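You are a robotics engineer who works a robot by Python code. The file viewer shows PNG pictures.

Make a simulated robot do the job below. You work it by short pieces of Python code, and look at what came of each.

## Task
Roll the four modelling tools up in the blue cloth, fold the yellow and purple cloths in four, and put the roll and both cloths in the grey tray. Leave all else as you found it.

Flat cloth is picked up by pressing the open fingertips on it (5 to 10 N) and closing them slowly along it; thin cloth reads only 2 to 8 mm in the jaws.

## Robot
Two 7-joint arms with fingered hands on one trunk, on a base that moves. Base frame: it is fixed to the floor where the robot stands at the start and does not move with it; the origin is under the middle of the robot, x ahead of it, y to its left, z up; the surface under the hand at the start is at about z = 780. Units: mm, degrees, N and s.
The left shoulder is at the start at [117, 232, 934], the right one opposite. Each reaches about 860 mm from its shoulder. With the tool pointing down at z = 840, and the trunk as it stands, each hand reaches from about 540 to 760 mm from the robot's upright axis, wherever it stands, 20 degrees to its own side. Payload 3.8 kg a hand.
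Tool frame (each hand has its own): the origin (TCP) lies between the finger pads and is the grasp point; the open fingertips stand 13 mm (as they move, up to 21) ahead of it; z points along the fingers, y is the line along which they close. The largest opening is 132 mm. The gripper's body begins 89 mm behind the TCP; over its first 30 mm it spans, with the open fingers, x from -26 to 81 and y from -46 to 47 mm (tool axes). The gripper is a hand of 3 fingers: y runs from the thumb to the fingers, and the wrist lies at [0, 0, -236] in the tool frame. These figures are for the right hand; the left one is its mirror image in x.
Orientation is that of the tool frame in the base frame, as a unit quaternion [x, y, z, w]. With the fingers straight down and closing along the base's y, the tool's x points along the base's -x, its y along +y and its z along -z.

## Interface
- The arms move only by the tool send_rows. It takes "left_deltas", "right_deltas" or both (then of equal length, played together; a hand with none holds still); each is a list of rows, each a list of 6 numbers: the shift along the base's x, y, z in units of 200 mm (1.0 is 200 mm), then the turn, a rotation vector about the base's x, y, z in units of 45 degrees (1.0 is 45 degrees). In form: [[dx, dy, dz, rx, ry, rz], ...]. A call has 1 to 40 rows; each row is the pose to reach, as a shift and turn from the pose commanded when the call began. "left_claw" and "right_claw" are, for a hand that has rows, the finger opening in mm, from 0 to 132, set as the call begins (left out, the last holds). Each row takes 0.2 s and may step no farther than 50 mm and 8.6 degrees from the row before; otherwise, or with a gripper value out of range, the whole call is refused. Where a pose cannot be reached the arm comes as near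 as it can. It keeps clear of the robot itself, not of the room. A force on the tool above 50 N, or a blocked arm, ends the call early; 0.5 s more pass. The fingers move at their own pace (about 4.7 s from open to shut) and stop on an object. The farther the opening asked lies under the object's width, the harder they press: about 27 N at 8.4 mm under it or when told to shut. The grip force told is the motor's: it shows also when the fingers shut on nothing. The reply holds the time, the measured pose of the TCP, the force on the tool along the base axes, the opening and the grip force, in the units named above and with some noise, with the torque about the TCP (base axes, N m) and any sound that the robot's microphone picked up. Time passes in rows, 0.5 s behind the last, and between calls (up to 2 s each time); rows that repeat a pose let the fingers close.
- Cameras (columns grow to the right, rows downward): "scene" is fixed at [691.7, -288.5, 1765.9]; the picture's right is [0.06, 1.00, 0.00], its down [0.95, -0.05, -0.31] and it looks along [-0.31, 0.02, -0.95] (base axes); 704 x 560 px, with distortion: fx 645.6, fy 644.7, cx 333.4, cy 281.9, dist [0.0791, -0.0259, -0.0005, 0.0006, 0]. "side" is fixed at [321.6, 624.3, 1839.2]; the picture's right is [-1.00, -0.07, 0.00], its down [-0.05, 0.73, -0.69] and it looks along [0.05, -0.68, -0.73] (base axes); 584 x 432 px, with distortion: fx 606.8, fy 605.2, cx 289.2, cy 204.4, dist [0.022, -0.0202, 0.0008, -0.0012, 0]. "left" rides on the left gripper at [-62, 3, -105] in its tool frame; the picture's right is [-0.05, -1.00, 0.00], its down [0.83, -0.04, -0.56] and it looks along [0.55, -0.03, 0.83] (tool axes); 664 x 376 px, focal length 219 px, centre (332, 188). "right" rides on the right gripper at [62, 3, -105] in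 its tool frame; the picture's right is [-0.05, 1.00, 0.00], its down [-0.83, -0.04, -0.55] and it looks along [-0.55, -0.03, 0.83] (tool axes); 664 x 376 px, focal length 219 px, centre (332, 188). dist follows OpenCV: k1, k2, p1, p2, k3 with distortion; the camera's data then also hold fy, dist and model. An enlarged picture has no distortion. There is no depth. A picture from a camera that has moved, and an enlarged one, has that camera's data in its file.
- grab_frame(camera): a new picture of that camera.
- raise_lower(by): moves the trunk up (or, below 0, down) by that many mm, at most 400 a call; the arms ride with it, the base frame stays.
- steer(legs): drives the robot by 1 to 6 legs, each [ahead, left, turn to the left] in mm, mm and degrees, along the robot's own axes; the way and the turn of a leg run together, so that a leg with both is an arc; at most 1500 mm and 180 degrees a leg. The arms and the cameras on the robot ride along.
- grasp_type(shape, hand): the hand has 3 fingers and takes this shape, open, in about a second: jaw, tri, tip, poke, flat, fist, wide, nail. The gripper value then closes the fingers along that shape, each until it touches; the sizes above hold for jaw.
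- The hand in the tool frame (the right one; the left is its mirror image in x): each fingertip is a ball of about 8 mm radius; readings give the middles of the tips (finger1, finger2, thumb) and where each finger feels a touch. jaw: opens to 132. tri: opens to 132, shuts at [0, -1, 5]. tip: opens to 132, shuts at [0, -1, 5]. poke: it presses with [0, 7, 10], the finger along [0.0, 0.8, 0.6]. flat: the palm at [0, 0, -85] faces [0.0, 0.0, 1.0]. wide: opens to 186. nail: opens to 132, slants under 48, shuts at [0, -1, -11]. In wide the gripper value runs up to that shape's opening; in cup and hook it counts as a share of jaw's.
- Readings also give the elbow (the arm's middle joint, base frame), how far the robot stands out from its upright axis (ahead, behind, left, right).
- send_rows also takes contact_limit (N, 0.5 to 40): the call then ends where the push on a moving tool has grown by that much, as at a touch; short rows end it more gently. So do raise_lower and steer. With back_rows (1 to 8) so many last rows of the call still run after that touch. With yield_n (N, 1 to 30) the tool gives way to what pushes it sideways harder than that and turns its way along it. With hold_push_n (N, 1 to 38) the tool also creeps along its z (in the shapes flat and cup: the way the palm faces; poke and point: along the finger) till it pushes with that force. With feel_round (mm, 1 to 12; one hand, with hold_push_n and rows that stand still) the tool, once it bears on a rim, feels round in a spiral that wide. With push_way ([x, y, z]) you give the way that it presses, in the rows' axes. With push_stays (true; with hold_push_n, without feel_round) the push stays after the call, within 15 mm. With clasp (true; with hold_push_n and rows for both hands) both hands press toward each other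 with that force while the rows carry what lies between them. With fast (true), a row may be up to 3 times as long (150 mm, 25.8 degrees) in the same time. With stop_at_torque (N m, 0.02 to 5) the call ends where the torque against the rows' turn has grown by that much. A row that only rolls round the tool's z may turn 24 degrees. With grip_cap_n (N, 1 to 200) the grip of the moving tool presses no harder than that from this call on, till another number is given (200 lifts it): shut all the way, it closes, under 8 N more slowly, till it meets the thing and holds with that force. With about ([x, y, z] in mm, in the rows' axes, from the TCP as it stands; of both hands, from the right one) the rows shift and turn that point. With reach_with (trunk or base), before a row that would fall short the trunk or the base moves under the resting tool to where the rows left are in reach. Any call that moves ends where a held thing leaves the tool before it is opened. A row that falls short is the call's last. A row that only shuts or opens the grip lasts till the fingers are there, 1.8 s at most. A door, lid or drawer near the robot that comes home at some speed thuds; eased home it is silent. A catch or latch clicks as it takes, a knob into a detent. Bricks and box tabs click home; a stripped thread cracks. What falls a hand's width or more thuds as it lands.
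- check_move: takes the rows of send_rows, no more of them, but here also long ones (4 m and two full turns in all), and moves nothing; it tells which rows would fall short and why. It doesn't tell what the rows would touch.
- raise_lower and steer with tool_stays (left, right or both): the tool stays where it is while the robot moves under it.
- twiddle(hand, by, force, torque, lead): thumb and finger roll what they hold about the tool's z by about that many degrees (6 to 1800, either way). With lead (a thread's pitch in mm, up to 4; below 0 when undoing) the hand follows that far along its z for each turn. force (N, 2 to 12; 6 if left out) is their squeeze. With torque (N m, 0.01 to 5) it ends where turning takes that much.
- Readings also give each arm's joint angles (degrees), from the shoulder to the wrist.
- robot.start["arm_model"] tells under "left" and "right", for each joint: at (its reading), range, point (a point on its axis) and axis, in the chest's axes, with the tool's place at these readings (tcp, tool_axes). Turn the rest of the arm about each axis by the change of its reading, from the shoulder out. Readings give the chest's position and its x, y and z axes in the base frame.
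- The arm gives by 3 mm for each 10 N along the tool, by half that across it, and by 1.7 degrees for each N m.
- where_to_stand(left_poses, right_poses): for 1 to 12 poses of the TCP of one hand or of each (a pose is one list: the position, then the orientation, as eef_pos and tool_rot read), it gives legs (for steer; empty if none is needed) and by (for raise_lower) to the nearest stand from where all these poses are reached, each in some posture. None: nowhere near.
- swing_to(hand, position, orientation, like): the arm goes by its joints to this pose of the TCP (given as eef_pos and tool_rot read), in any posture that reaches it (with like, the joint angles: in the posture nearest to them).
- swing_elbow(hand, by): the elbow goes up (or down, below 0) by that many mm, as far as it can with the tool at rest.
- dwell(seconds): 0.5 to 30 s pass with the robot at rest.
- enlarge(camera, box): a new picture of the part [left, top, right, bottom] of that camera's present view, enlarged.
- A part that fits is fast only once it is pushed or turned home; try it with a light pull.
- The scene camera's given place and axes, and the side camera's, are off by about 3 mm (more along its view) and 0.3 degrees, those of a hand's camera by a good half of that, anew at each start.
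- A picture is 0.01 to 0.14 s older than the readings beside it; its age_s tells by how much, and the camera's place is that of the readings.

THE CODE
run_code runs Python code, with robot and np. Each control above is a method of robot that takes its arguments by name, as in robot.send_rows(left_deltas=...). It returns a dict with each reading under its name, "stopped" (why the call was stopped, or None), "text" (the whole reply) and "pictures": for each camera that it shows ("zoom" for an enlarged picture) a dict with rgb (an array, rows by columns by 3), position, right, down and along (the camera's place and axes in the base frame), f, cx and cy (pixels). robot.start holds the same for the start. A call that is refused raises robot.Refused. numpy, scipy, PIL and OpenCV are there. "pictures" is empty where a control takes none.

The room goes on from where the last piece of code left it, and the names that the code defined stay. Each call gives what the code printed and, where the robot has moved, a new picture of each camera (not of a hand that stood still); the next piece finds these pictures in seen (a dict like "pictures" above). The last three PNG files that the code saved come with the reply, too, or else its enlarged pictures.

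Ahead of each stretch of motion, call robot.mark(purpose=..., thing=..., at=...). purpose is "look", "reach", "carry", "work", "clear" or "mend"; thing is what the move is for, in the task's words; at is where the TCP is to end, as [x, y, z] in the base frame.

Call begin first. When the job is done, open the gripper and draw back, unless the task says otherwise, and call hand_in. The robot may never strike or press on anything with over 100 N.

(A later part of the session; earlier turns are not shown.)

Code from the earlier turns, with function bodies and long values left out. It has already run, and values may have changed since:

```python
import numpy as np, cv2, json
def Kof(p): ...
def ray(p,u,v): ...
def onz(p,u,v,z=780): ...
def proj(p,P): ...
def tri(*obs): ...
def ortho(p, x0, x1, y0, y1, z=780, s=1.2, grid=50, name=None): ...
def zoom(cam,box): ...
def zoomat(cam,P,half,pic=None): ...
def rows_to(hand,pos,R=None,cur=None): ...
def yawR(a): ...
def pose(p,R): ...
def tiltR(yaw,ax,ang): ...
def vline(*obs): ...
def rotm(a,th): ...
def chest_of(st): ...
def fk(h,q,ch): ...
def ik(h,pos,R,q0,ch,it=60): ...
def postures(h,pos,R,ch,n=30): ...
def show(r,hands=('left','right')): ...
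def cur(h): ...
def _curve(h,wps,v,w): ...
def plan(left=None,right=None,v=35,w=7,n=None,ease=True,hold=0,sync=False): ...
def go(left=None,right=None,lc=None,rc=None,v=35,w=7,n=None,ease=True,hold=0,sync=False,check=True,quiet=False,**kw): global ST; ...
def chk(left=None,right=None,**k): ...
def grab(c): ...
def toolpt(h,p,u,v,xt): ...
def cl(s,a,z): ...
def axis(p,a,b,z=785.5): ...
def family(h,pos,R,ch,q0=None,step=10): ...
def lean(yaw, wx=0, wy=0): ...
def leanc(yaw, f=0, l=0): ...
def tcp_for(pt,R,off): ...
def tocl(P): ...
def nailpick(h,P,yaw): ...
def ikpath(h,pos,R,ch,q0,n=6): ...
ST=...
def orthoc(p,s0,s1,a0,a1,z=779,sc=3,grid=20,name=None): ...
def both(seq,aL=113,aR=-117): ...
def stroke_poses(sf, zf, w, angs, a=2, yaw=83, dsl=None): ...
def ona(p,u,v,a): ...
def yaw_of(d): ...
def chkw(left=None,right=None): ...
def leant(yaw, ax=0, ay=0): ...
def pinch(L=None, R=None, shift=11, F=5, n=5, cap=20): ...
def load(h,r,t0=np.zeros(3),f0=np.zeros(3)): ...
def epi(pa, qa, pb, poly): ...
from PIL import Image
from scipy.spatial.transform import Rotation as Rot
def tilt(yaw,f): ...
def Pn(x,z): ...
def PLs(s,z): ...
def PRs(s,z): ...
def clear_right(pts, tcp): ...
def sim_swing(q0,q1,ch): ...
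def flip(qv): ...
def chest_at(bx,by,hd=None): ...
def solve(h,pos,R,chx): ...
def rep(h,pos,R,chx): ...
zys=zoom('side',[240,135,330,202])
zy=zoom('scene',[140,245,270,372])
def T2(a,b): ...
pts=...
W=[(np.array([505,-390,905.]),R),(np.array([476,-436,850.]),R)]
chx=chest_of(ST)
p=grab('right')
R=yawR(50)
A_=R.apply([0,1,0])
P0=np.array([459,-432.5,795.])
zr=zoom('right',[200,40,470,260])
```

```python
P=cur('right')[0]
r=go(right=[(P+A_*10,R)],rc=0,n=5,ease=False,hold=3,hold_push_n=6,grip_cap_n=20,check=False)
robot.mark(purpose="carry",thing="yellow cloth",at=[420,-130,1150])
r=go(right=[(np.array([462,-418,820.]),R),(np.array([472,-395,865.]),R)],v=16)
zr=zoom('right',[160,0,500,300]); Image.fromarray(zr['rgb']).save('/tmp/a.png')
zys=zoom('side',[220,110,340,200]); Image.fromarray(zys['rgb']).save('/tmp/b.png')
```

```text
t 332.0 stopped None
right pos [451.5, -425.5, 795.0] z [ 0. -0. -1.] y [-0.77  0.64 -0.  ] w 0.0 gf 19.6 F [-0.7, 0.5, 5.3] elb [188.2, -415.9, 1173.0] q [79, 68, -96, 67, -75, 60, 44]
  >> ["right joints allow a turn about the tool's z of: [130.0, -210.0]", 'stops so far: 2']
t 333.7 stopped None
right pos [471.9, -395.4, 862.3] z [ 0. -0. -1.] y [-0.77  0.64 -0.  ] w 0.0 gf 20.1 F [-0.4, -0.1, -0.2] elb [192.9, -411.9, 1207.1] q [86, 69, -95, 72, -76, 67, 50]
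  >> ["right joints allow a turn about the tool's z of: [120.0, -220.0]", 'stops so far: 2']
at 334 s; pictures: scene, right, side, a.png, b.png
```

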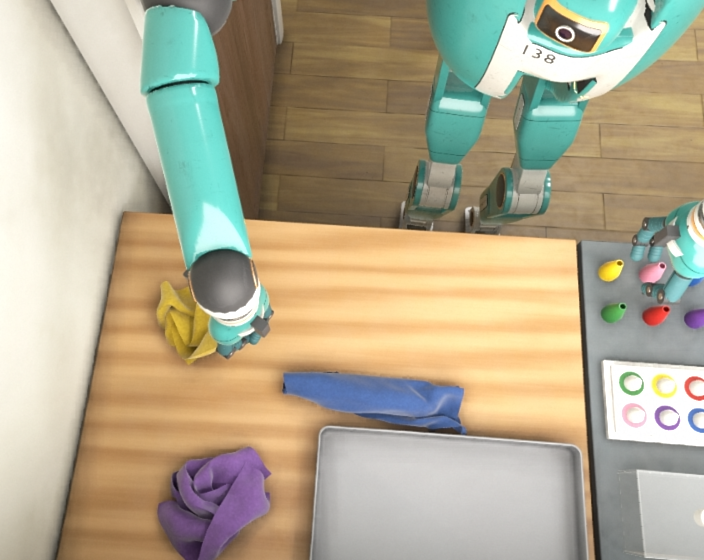

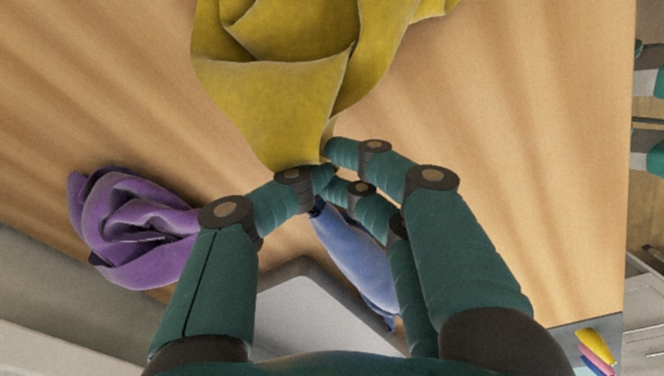

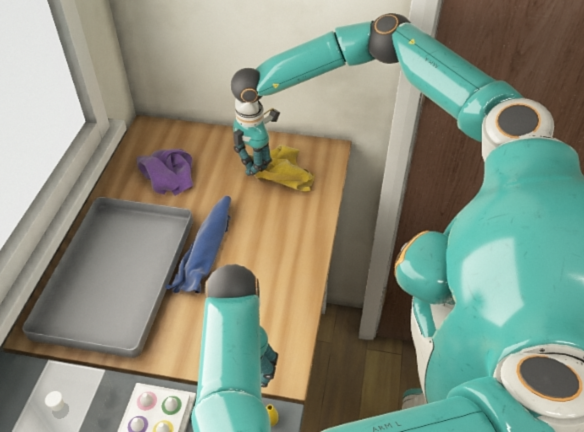

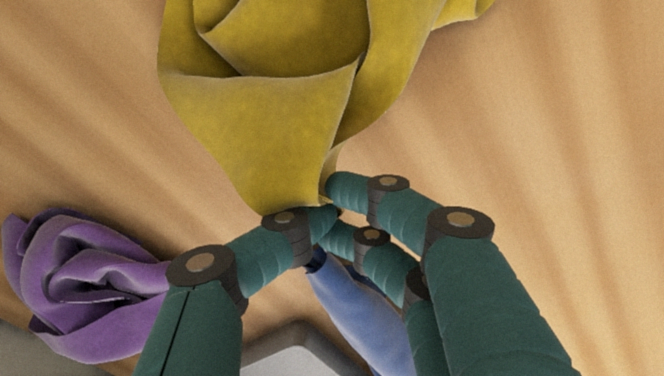

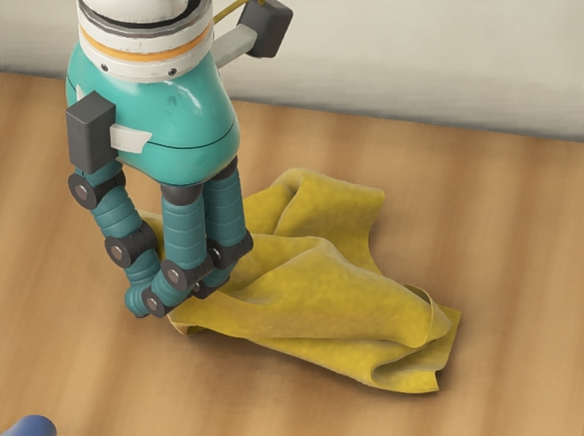

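```python
def track(h,W,q=None):
    q=np.array(ST[h+'_joint angles'],float) if q is None else q
    chx=chest_of(ST); P,R=cur(h)
    for (p,Rw) in W:
        from scipy.spatial.transform import Slerp
        sl=Slerp([0,1],Rot.concatenate([R,Rw]))
        for t in (0.25,0.5,0.75,1):
            q,err,el=ik(h,P+(np.array(p)-P)*t,sl(t),q,chx)
        o=fk(h,q,chx)
        print(h[0],np.round(p),'err %.1f'%np.linalg.norm(o[0]-p),np.round(q).astype(int).tolist(),'elb',el.round(0),('clr %d'%clear_right(o[2],o[0])) if h=='right' else '')
        P,R=np.array(p,float),Rw
W=[(np.array([480,-340,950.]),yawR(45)),(np.array([475,-250,1060.]),yawR(35)),(np.array([440,-160,1150.]),yawR(25))]
track('right',W); print(chkw(right=W))
```

```text
r [ 480. -340.  950.] err 0.0 [97, 71, -94, 80, -75, 76, 63] elb [ 195. -404. 1250.] clr 78
r [ 475. -250. 1060.] err 0.0 [110, 68, -91, 86, -70, 87, 86] elb [ 205. -379. 1301.] clr 106
r [ 440. -160. 1150.] err 0.0 [121, 64, -88, 91, -63, 95, 109] elb [ 209. -346. 1349.] clr 137
every row is in reach
True
at 334 s; pictures: scene, side
```

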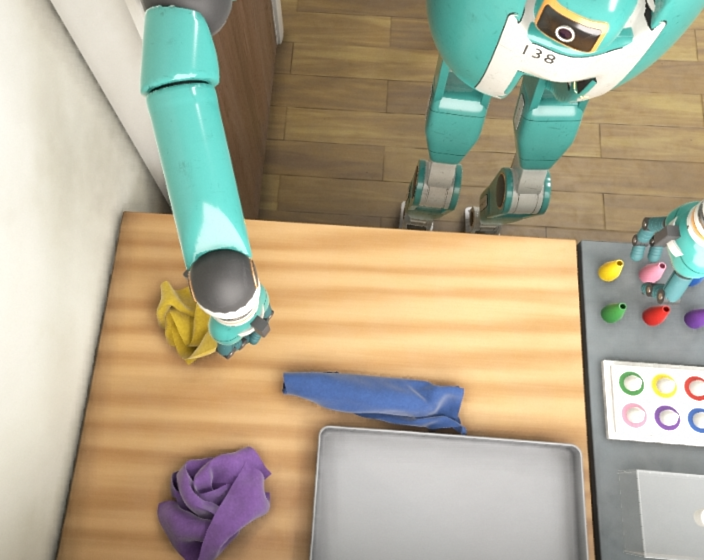

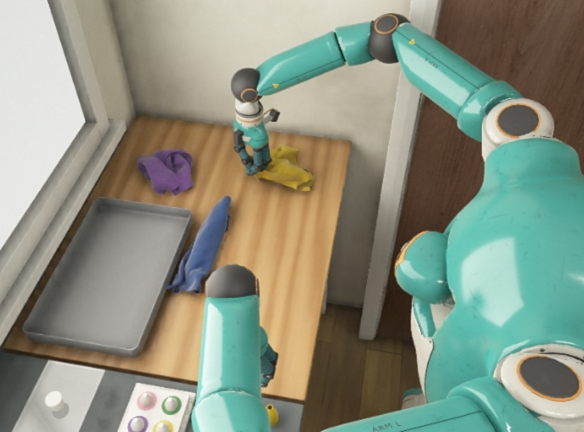

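```python
W=[(np.array([482,-340,950.]),lean(46,7,0)),(np.array([470,-250,1065.]),lean(38,4,0)),(np.array([430,-140,1170.]),yawR(30))]
track('right',W)
r=go(right=W,v=38)
r=robot.dwell(seconds=0.5); ST.update(r)
zs=zoom('scene',[250,130,520,380]); Image.fromarray(zs['rgb']).save('/tmp/a.png')
zd=zoom('side',[160,90,380,290]); Image.fromarray(zd['rgb']).save('/tmp/b.png')
l=grab('left'); Image.fromarray(l['rgb']).save('/tmp/c.png')
```

```text
r [ 482. -340.  950.] err 0.0 [97, 65, -94, 70, -72, 84, 58] elb [ 221. -384. 1242.] clr 109
r [ 470. -250. 1065.] err 0.0 [110, 66, -91, 82, -68, 91, 81] elb [ 213. -371. 1302.] clr 116
r [ 430. -140. 1170.] err 0.0 [124, 62, -87, 91, -61, 96, 107] elb [ 210. -337. 1360.] clr 146
t 336.7 stopped None
right pos [430.3, -140.2, 1169.4] z [-0.    0.01 -1.  ] y [-0.49  0.87  0.01] w 0.0 gf 20.2 F [-0.3, -0.1, -0.2] elb [209.0, -337.9, 1360.9] q [124, 63, -88, 91, -60, 96, 107]
  >> ["right joints allow a turn about the tool's z of: [70.0, -280.0]", 'stops so far: 2']
at 338 s; pictures: scene, right, side, a.png, b.png, c.png
```

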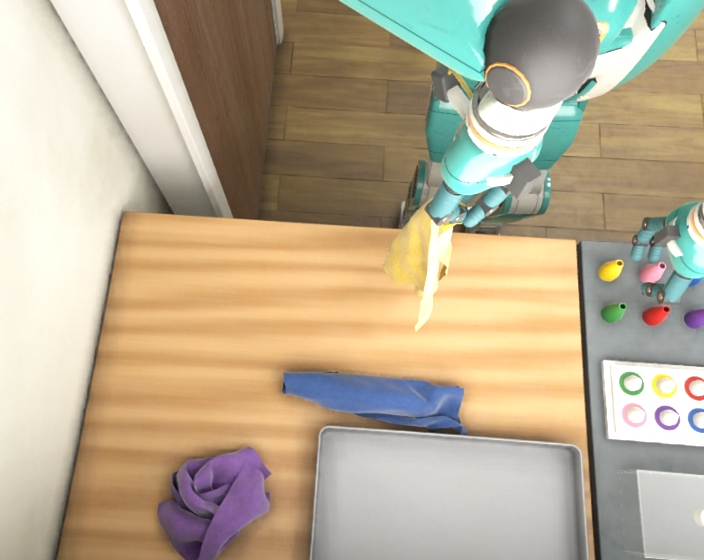

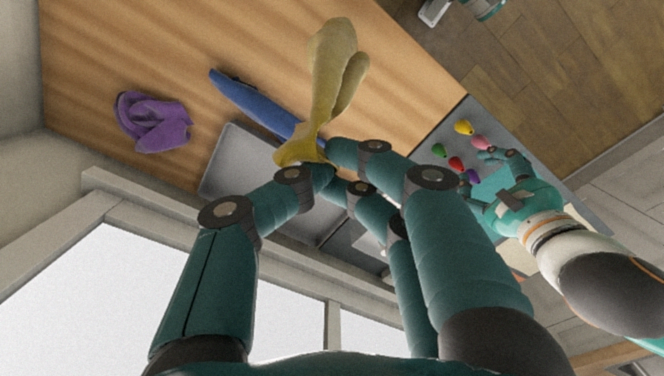

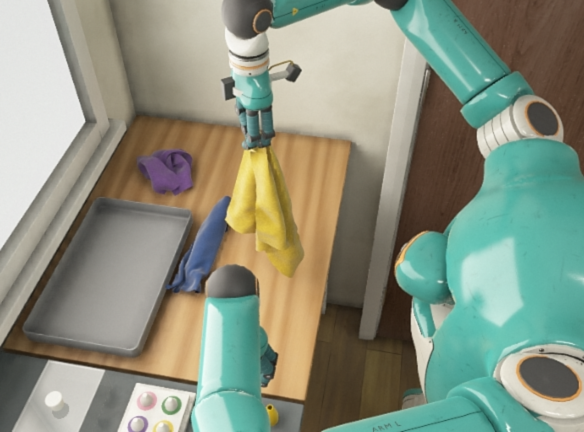

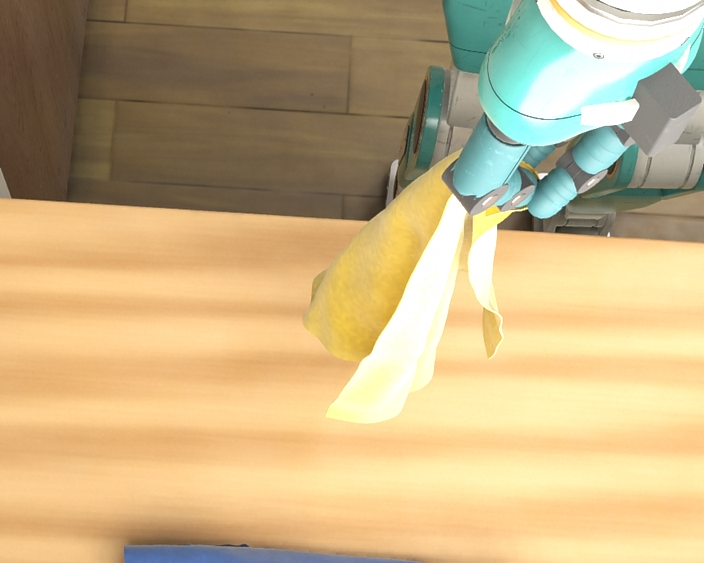

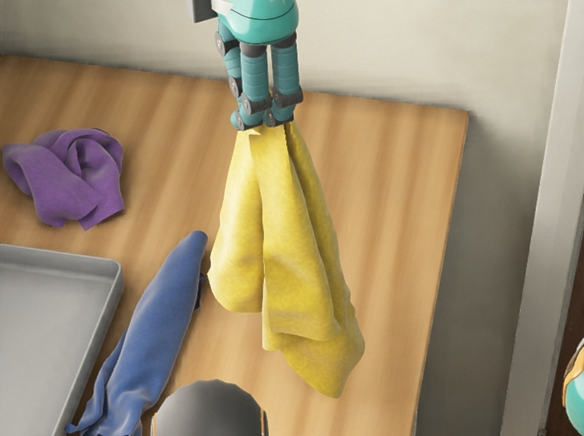

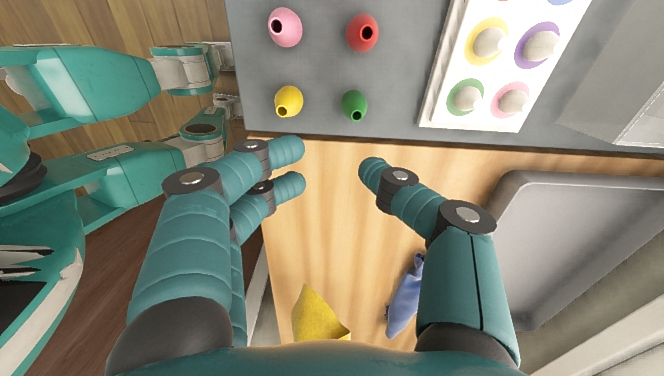

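```python
zs=zoom('scene',[360,190,490,345]); Image.fromarray(zs['rgb']).save('/tmp/a.png')
zd=zoom('side',[180,130,360,285]); Image.fromarray(zd['rgb']).resize((2*zd['rgb'].shape[1],2*zd['rgb'].shape[0]),Image.LANCZOS).save('/tmp/b.png')
zr=zoom('right',[220,0,450,200]); Image.fromarray(zr['rgb']).save('/tmp/c.png')
print(zs['rgb'].shape,zd['rgb'].shape)
```

```text
(563, 704, 3) (436, 584, 3)
at 340 s; pictures: a.png, b.png, c.png
```

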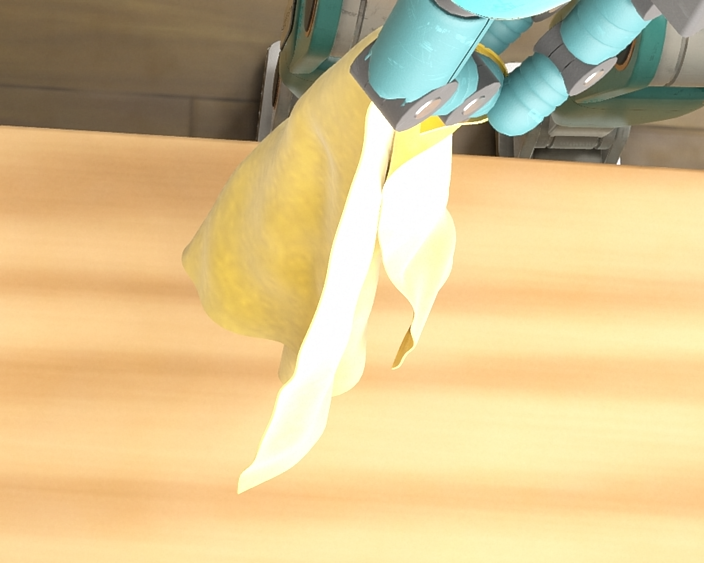

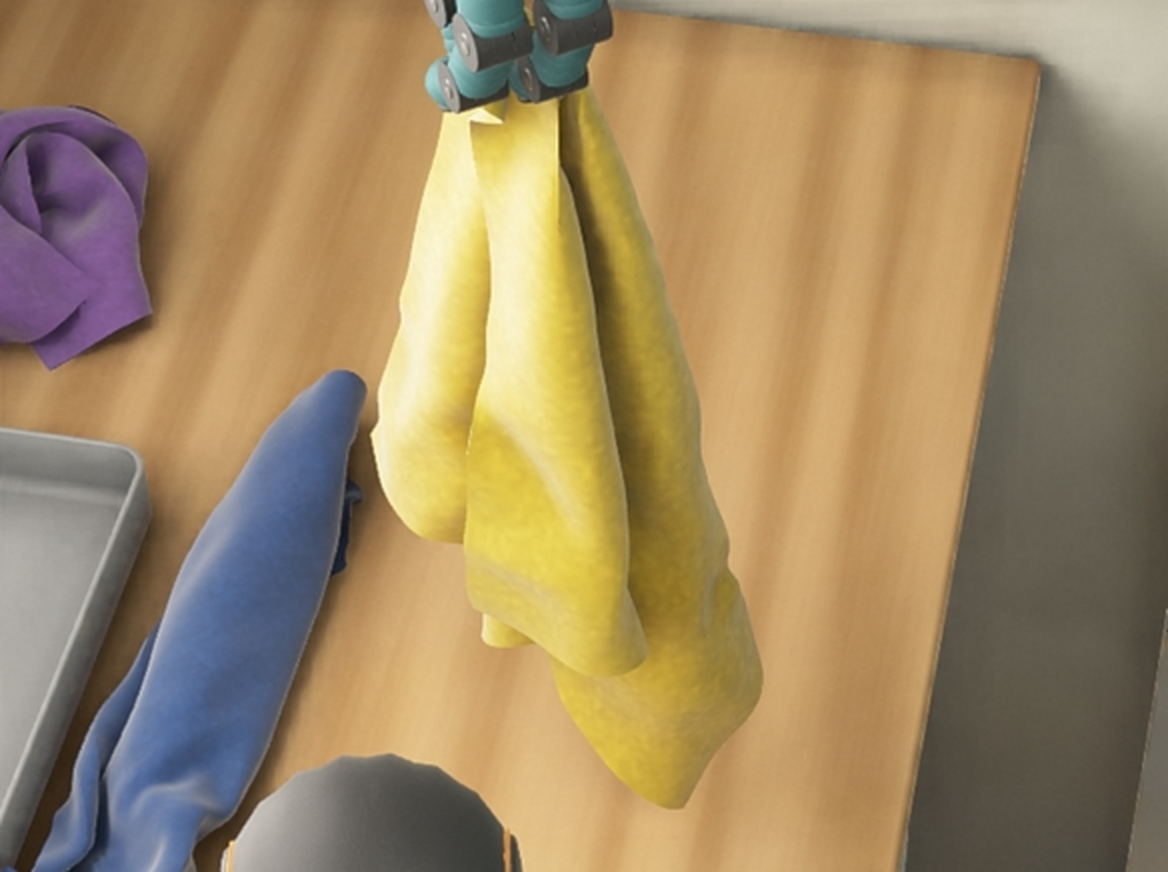

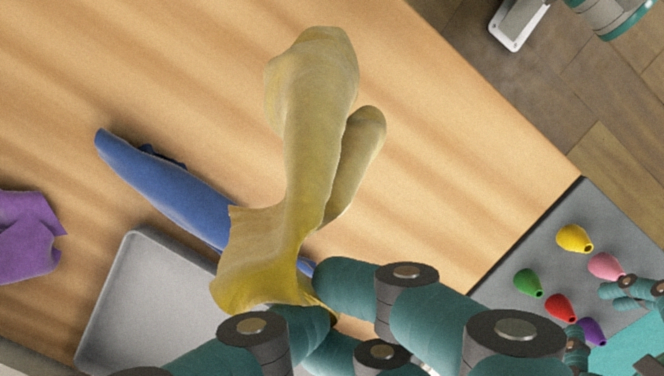

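```python
def T3(a,b): 
    P,e=tri((zs,*a),(zd,b[0]/2,b[1]/2)); return P.round(0),np.round(e,1)
G=cur('right')[0]
for k,(a,b) in {'K1':((238,492),(372,437)),'K2':((393,368),(470,600)),'K2b':((393,368),(483,645)),'K2c':((393,368),(467,570)),'bot':((183,258),(683,807)),'tip':((487,122),(497,121))}.items():
    P,e=T3(a,b); print(k,P,e,round(np.linalg.norm(P-G)))
print(tri((zs,238,492),(zr,230,206)))
```

```text
K1 [ 491. -199.  946.] [0.4 0.4] 239
K2 [ 447. -135.  935.] [2.8 2.8] 235
K2b [ 442. -132.  916.] [3.7 3.7] 254
K2c [ 449. -138.  947.] [1.4 1.4] 223
bot [ 359. -186.  771.] [22.2 22.2] 407
tip [ 434. -142. 1149.] [2.4 2.4] 21
(array([ 486.1, -196.9,  927.9]), [0.1, 0.1])
at 340 s; pictures: none, as the robot has not moved
```

```python
z1=zoom('side',[215,120,305,187]); Image.fromarray(z1['rgb']).save('/tmp/a.png')
z2=zoom('scene',[415,185,505,257]); Image.fromarray(z2['rgb']).save('/tmp/b.png')
z3=zoom('scene',[400,262,470,332]); Image.fromarray(z3['rgb']).save('/tmp/c.png')
print(ST['right_fingertips'])
```

```text
[[11.6, 4.2, 4.5], [-12.6, -2.2, 4.9], [0.1, -8.3, 4.1]]
at 343 s; pictures: a.png, b.png, c.png
```

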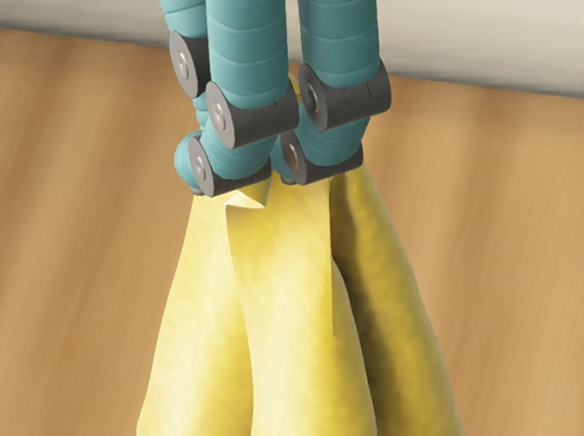

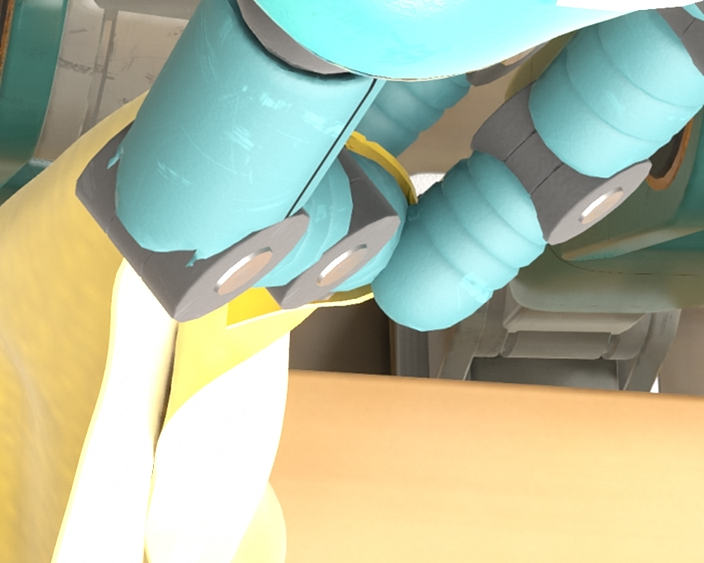

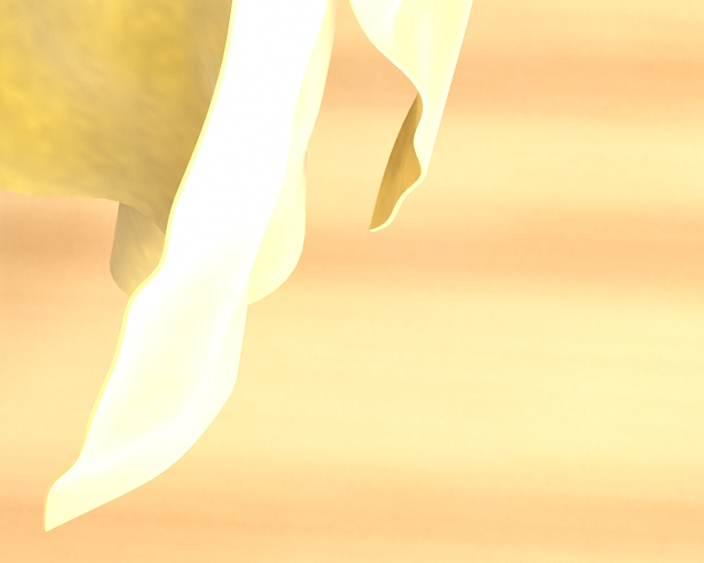

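```python
RLa=lean(90,0,65); print(RLa.apply([0,0,1]))
WL=[(np.array([420,110,945.]),lean(87,0,30)),(np.array([412,40,965.]),RLa)]
WR=[(np.array([430,-140,1170.]),yawR(102)),(np.array([430,-140,1170.]),yawR(174))]
track('left',WL+[(np.array([410,-70,945.]),RLa)]); track('right',WR); print(chkw(left=WL,right=WR))
```

```text
[-5.55111512e-17 -9.06307787e-01 -4.22618262e-01]
l [420. 110. 945.] err 0.0 [85, 68, -78, 119, -83, 50, 71] elb [ 329.  508. 1205.] 
l [412.  40. 965.] err 0.2 [62, 64, -65, 117, -66, 23, 45] elb [ 303.  528. 1114.] 
l [410. -70. 945.] err 0.0 [78, 48, -82, 109, -89, 11, 73] elb [ 365.  429. 1125.] 
r [ 430. -140. 1170.] err 0.0 [118, 62, -78, 91, -65, 100, 37] elb [ 220. -342. 1340.] clr 145
r [ 430. -140. 1170.] err 0.0 [113, 61, -70, 91, -68, 105, -33] elb [ 230. -344. 1319.] clr 148
every row is in reach
True
at 343 s; pictures: scene, side
```

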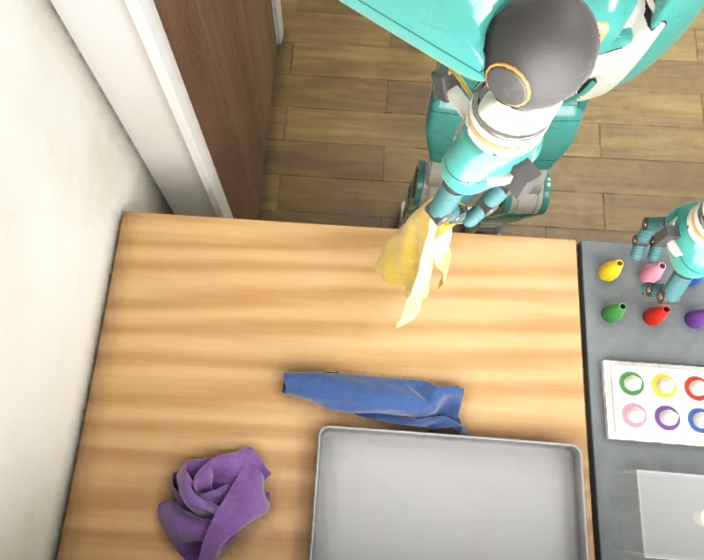

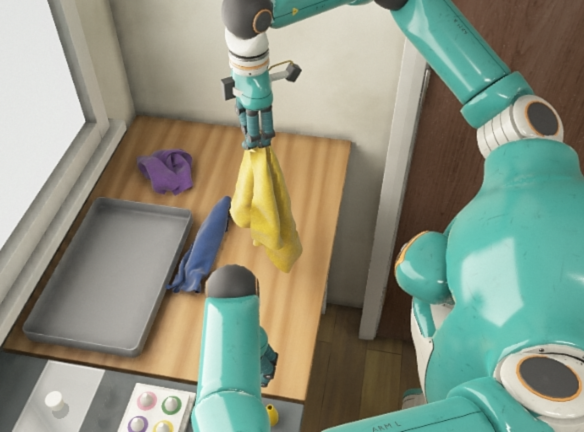

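```python
WL=[(np.array([422,125,915.]),lean(87,0,22)),(np.array([416,85,905.]),lean(89,0,45)),(np.array([412,45,900.]),RLa)]
WR=[(np.array([430,-140,1170.]),yawR(90)),(np.array([430,-140,1160.]),yawR(160)),(np.array([430,-140,1100.]),yawR(178))]
print(chkw(left=WL,right=WR))
robot.mark(purpose="reach",thing="yellow cloth",at=[410,-65,880])
r=go(left=WL,right=WR,lc=36,v=20,w=8,sync=True)
r=robot.dwell(seconds=1.0); ST.update(r)
zs=zoom('scene',[370,190,540,345]); Image.fromarray(zs['rgb']).save('/tmp/a.png')
zd=zoom('side',[180,150,380,300]); Image.fromarray(zd['rgb']).save('/tmp/b.png')
l=grab('left'); Image.fromarray(l['rgb']).save('/tmp/c.png')
```

```text
every row is in reach
True
t 347.2 stopped None
left pos [412.5, 44.5, 900.6] z [-0.   -0.91 -0.42] y [-1.  0.  0.] w 35.6 gf 0.0 F [0.1, 0.1, -0.4] elb [288.1, 523.0, 1066.1] q [53, 59, -63, 111, -65, 24, 34]
right pos [430.1, -140.0, 1100.6] z [ 0.    0.01 -1.  ] y [-0.04 -1.   -0.01] w 0.0 gf 19.3 F [-0.2, 0.0, 0.0] elb [230.1, -359.0, 1289.0] q [105, 62, -71, 98, -73, 97, -35]
  >> ["left joints allow a turn about the tool's z of: [210.0, -260.0]", "right joints allow a turn about the tool's z of: [210.0, -140.0]", 'stops so far: 2']
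at 349 s; pictures: scene, right, left, side, a.png, b.png, c.png
```

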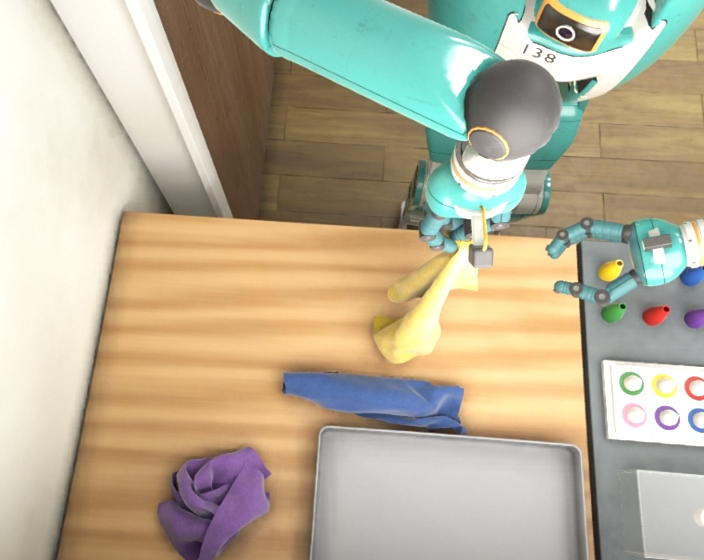

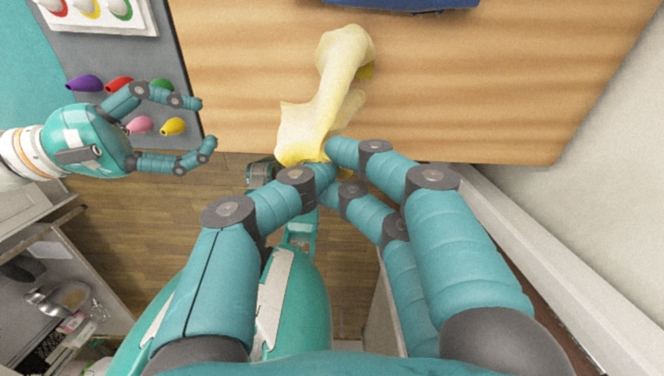

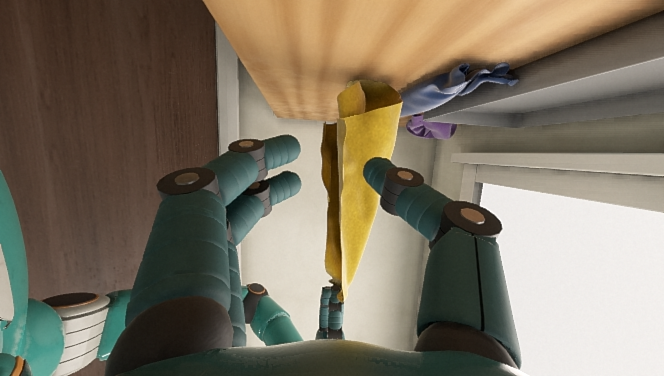

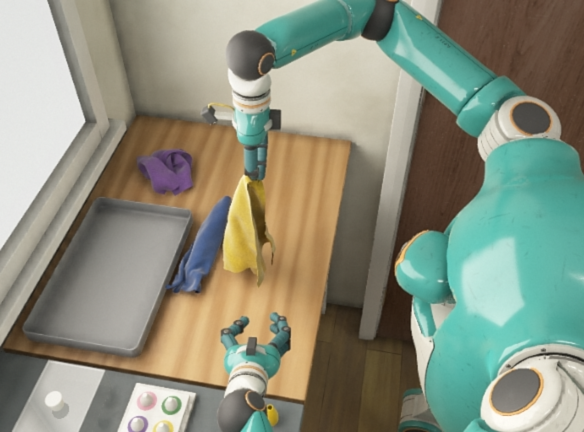

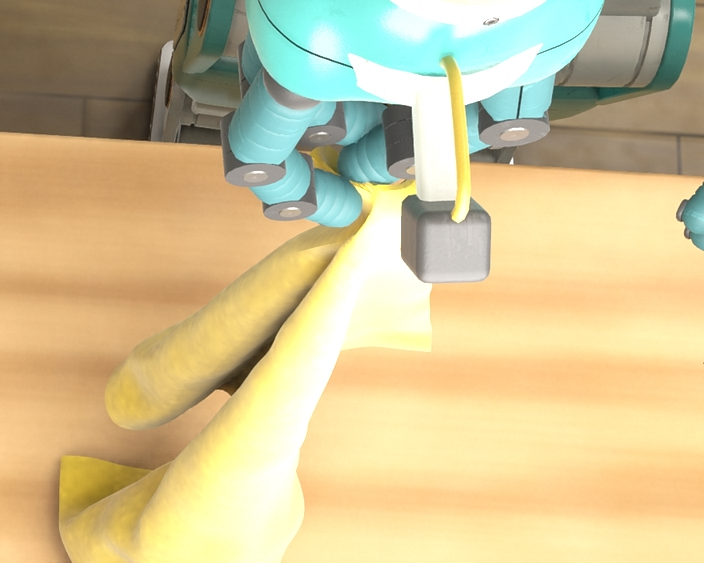

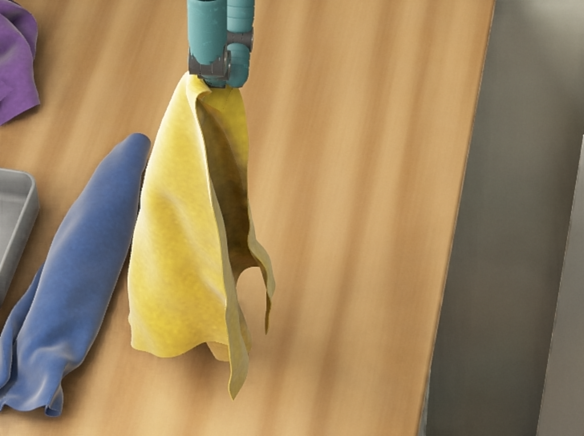

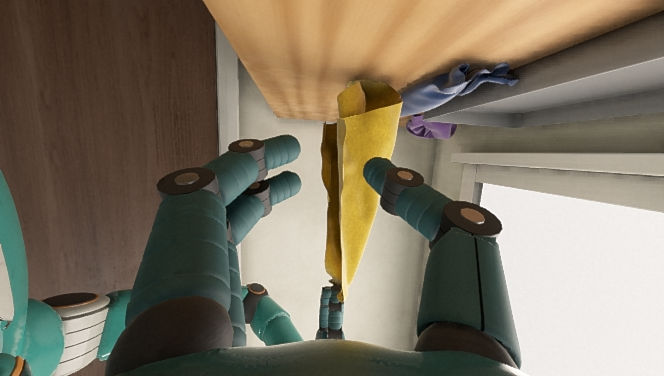

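```python
zl=zoom('left',[290,70,420,210]); Image.fromarray(zl['rgb']).save('/tmp/a.png')
p=grab('right'); zs=zoom('scene',[370,190,540,345]); zd=zoom('side',[180,150,380,300]); Image.fromarray(zd['rgb']).save('/tmp/b.png')
print(tri((zs,430,350),(zd,233,398)))
print(tri((zs,430,350),(l,337,118)))
print(tri((zd,233,398),(l,337,118)))
print(tri((p,281,101),(l,337,118)))
```

```text
(array([422.7, -64.7, 868.8]), [2.8, 2.8])
(array([415.8, -61.6, 852.7]), [0.6, 0.6])
(array([422. , -75.9, 850.7]), [5.1, 5.1])
(array([419.6, -58.9, 852.4]), [3.4, 3.4])
at 349 s; pictures: a.png, b.png
```

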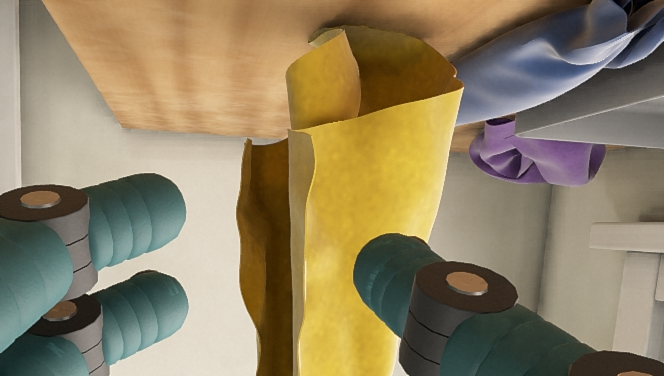

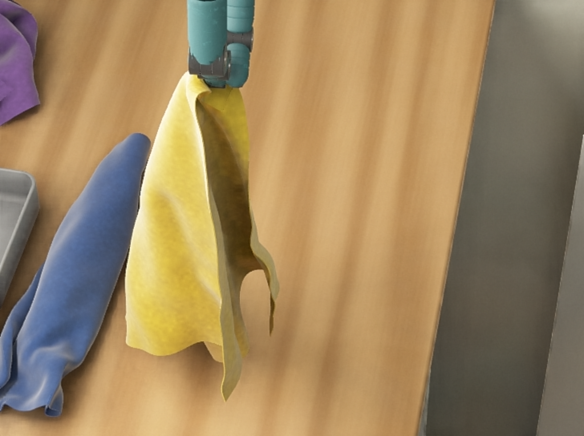

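```python
import cv2
def ymask(im):
    a=im.astype(int); return ((a[...,0]+a[...,1])/2-a[...,2]>70)&(a[...,1]>0.80*a[...,0])
ims=[]
for i in range(4):
    s_=zoom('scene',[440,255,500,303]); d_=zoom('side',[230,255,290,300])
    ims.append((s_,d_))
Image.fromarray(np.vstack([np.hstack([cv2.resize(a['rgb'],(352,282)) for a,b in ims]),np.hstack([cv2.resize(b['rgb'],(352,264)) for a,b in ims])])).save('/tmp/a.png')
print(ims[0][0]['rgb'].shape,ims[0][1]['rgb'].shape)
```

```text
(563, 704, 3) (436, 584, 3)
at 349 s; pictures: a.png
```

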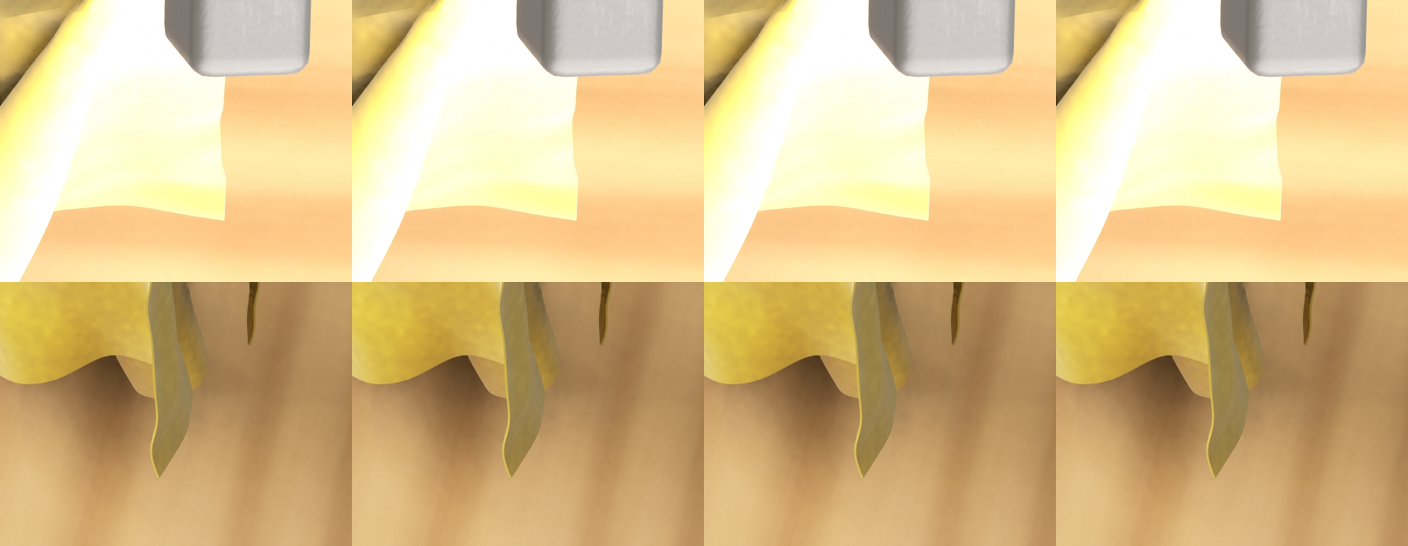

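```python
s_,d_=ims[-1]
print(tri((s_,224*2,219*2),(d_,159*584/352,(477-282)*436/264)))
zl1=zoom('left',[290,70,420,210]); Image.fromarray(zl1['rgb']).save('/tmp/a.png')
r=go(left=[(np.array([421,-20,880.]),RLa)],v=16)
zl2=zoom('left',[270,70,420,230]); Image.fromarray(zl2['rgb']).save('/tmp/b.png')
s2=zoom('scene',[440,235,560,331]); Image.fromarray(s2['rgb']).save('/tmp/c.png')
```

```text
(array([429.3, -62.6, 865.5]), [1.1, 1.1])
t 350.3 stopped None
left pos [420.8, -19.9, 879.9] z [ 0.   -0.91 -0.42] y [-1.    0.   -0.01] w 35.6 gf 0.0 F [0.1, 0.0, -0.1] elb [321.0, 467.0, 1053.0] q [59, 49, -71, 104, -72, 19, 41]
  >> ["left joints allow a turn about the tool's z of: [220.0, -260.0]", 'stops so far: 2']
at 350 s; pictures: scene, left, side, a.png, b.png, c.png
```

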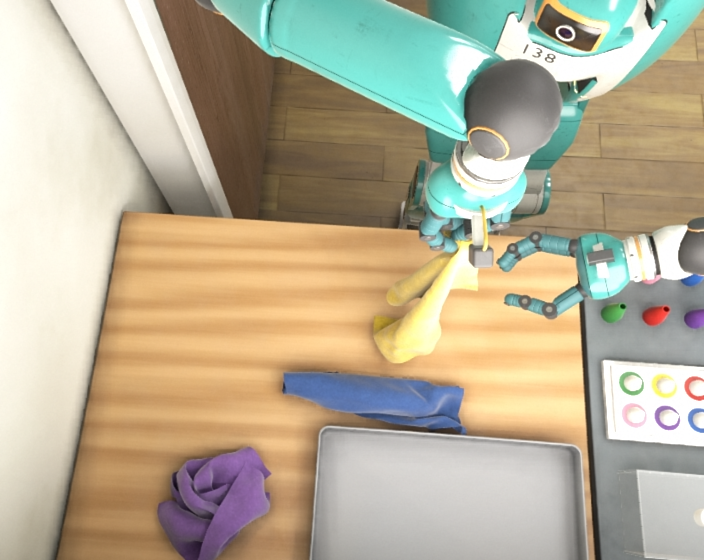

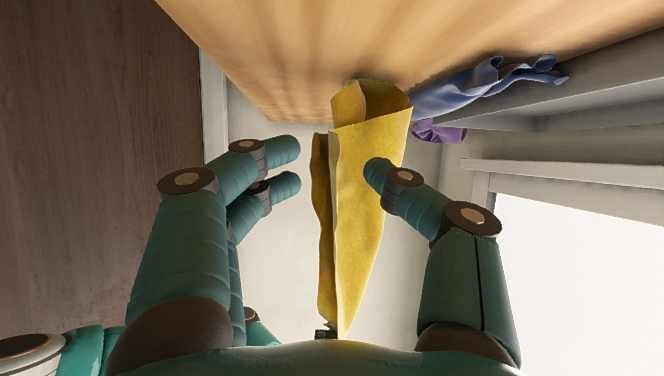

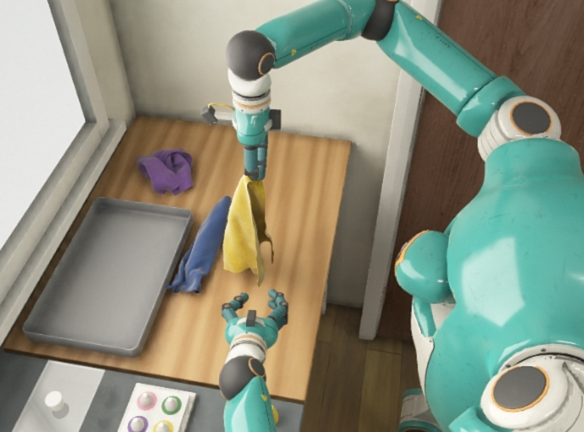

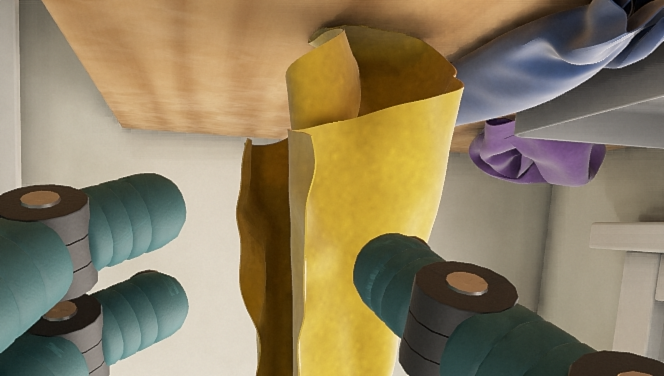

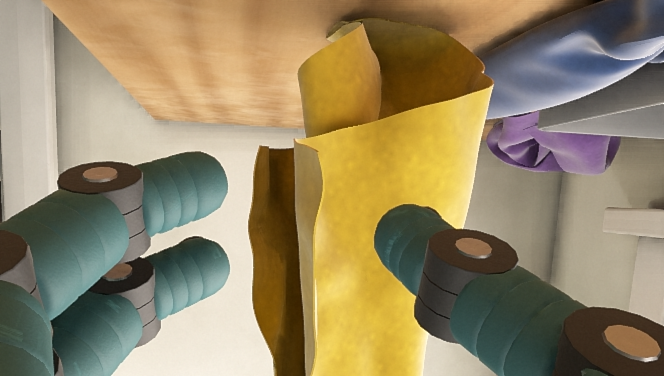

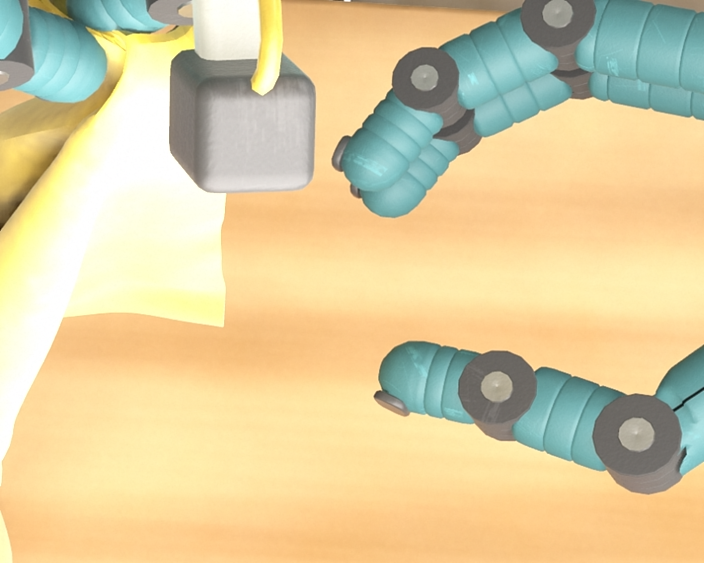

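```python
P,R=cur('left'); th=P+R.apply(ST['left_fingertips'][2]); print('thumb',th.round(1),'scene says',onz(s2,408,371,th[2]).round(1))
K,e=tri((s2,222,326),(zl2,295,139)); print(K,e)
print(tri((zl1,288,131),(zl2,295,139)))
# edge B further up
print(tri((s2,222,232),(zl2,297,240)))
```

```text
thumb [447.3 -23.9 878.6] scene says [443.4 -23.5 878.6]
[419.3 -60.2 850.5] [1.7, 1.7]
(array([418.6, -88.5, 848.4]), [0.9, 0.9])
(array([413.7, -66.2, 884. ]), [6.4, 6.4])
at 350 s; pictures: none, as the robot has not moved
```

```python
r=go(left=[(np.array([421,-50,869.]),RLa),(np.array([421,-70,863.]),RLa)],v=14,quiet=True)
r=go(left=[(np.array([421,-70,863.]),RLa)],lc=0,n=7,hold=2,grip_cap_n=20)
print(ST['left_fingertips'])
zl2=zoom('left',[250,70,420,260]); Image.fromarray(zl2['rgb']).save('/tmp/b.png')
zd=zoom('side',[180,150,380,340]); Image.fromarray(zd['rgb']).save('/tmp/c.png')
```

```text
t 355.7 stopped None
left pos [421.0, -69.4, 862.8] z [-0.   -0.9  -0.43] y [-1.  0. -0.] w 0.0 gf 19.9 F [0.0, 0.1, 0.0] elb [341.0, 420.0, 1047.2] q [64, 41, -76, 97, -75, 16, 46]
  >> ["left joints allow a turn about the tool's z of: [220.0, -260.0]", 'stops so far: 2']
[[-11.6, 3.9, 5.1], [12.3, 4.1, 4.7], [0.3, -3.8, 3.9]]
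at 356 s; pictures: scene, left, side, b.png, c.png
```

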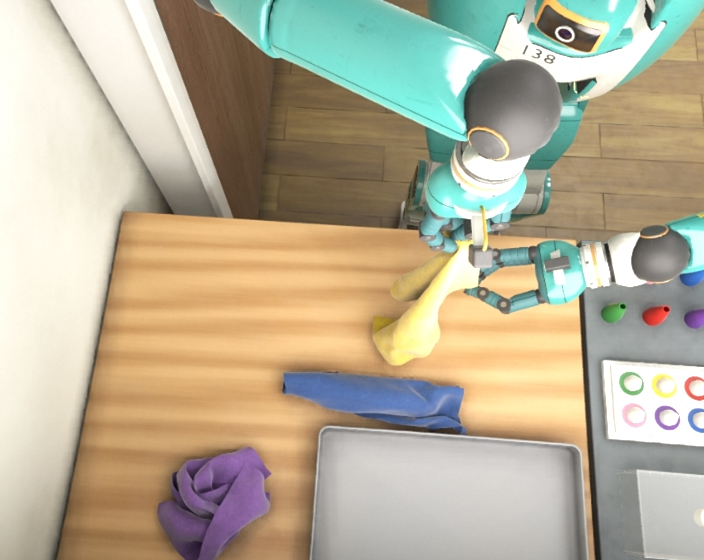

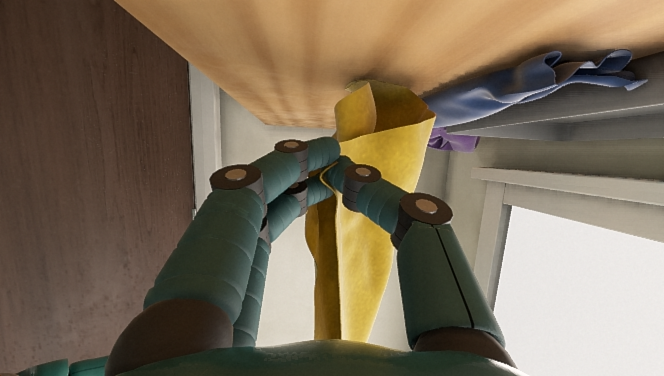

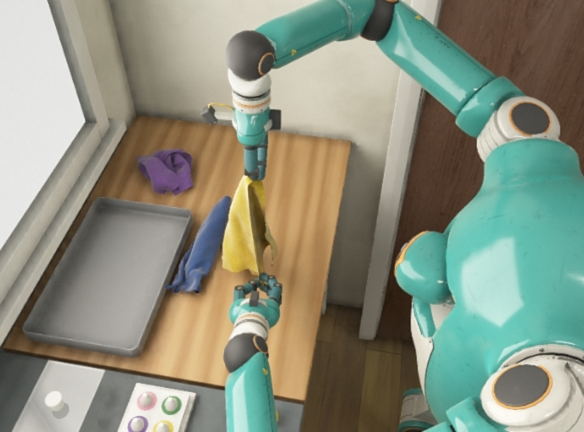

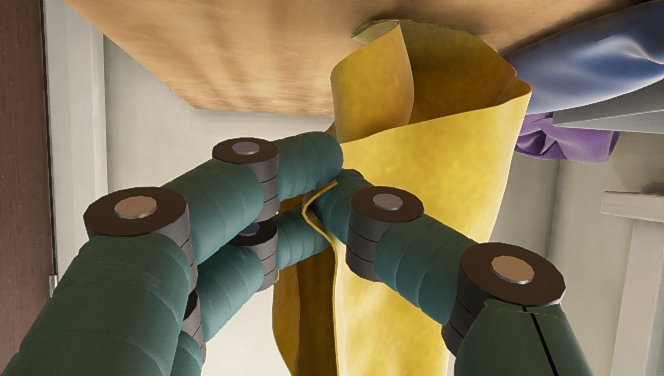

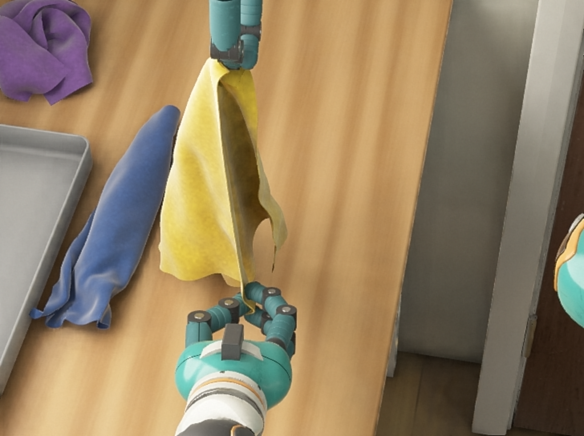

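```python
from scipy.spatial.transform import Slerp
O_=np.array([279,-304,0.]); eU=np.array([0.123,0.992,0]); eV=np.array([0.992,-0.123,0])
def uv(u,v,z): return O_+eU*u+eV*v+[0,0,z]
def touv(p): d=np.array([p[0],p[1],0])-O_; return np.array([d@eU,d@eV])
RL4=lean(-7,-16,2); RR4=yawR(83)
sl=Slerp([0,1],Rot.concatenate([cur('left')[1],RL4]))
Rp=[np.array([412,-85,1140.]),np.array([386,-22,1150.]),np.array([369,-8,1118.]),uv(300,50,1082)]
Dd=[(0.2,0.42,-0.885),(0.65,0.3,-0.7),(0.94,0.05,-0.33),tuple(eV)]
WR=[(p,yawR(y)) for p,y in zip(Rp,(160,125,95,83))]
WL=[(p+238*np.array(d)/np.linalg.norm(d),sl(t)) for p,d,t in zip(Rp,Dd,(0.15,0.45,0.8,1))]
track('left',WL); track('right',WR); print(chkw(left=WL,right=WR))
```

```text
l [460.  15. 929.] err 0.0 [69, 53, -66, 99, -65, 39, 29] elb [ 341.  469. 1104.] 
l [541.  49. 984.] err 0.0 [86, 47, -67, 77, -67, 69, 3] elb [ 378.  407. 1174.] 
l [ 593.    4. 1039.] err 0.0 [105, 28, -75, 54, -80, 83, -24] elb [ 385.  278. 1242.] 
l [ 602.  -42. 1082.] err 0.0 [114, 18, -79, 45, -88, 85, -38] elb [ 362.  207. 1274.] 
r [ 412.  -85. 1140.] err 0.0 [113, 56, -71, 98, -68, 99, -9] elb [ 245. -326. 1317.] clr 171
r [ 386.  -22. 1150.] err 0.0 [120, 50, -75, 99, -63, 96, 34] elb [ 255. -288. 1344.] clr 210
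r [ 369.   -8. 1118.] err 0.0 [121, 50, -80, 105, -63, 88, 67] elb [ 254. -284. 1349.] clr 212
r [ 366.  -13. 1082.] err 0.1 [119, 51, -84, 109, -65, 84, 81] elb [ 256. -290. 1339.] clr 208
every row is in reach
True
at 356 s; pictures: scene, side
```

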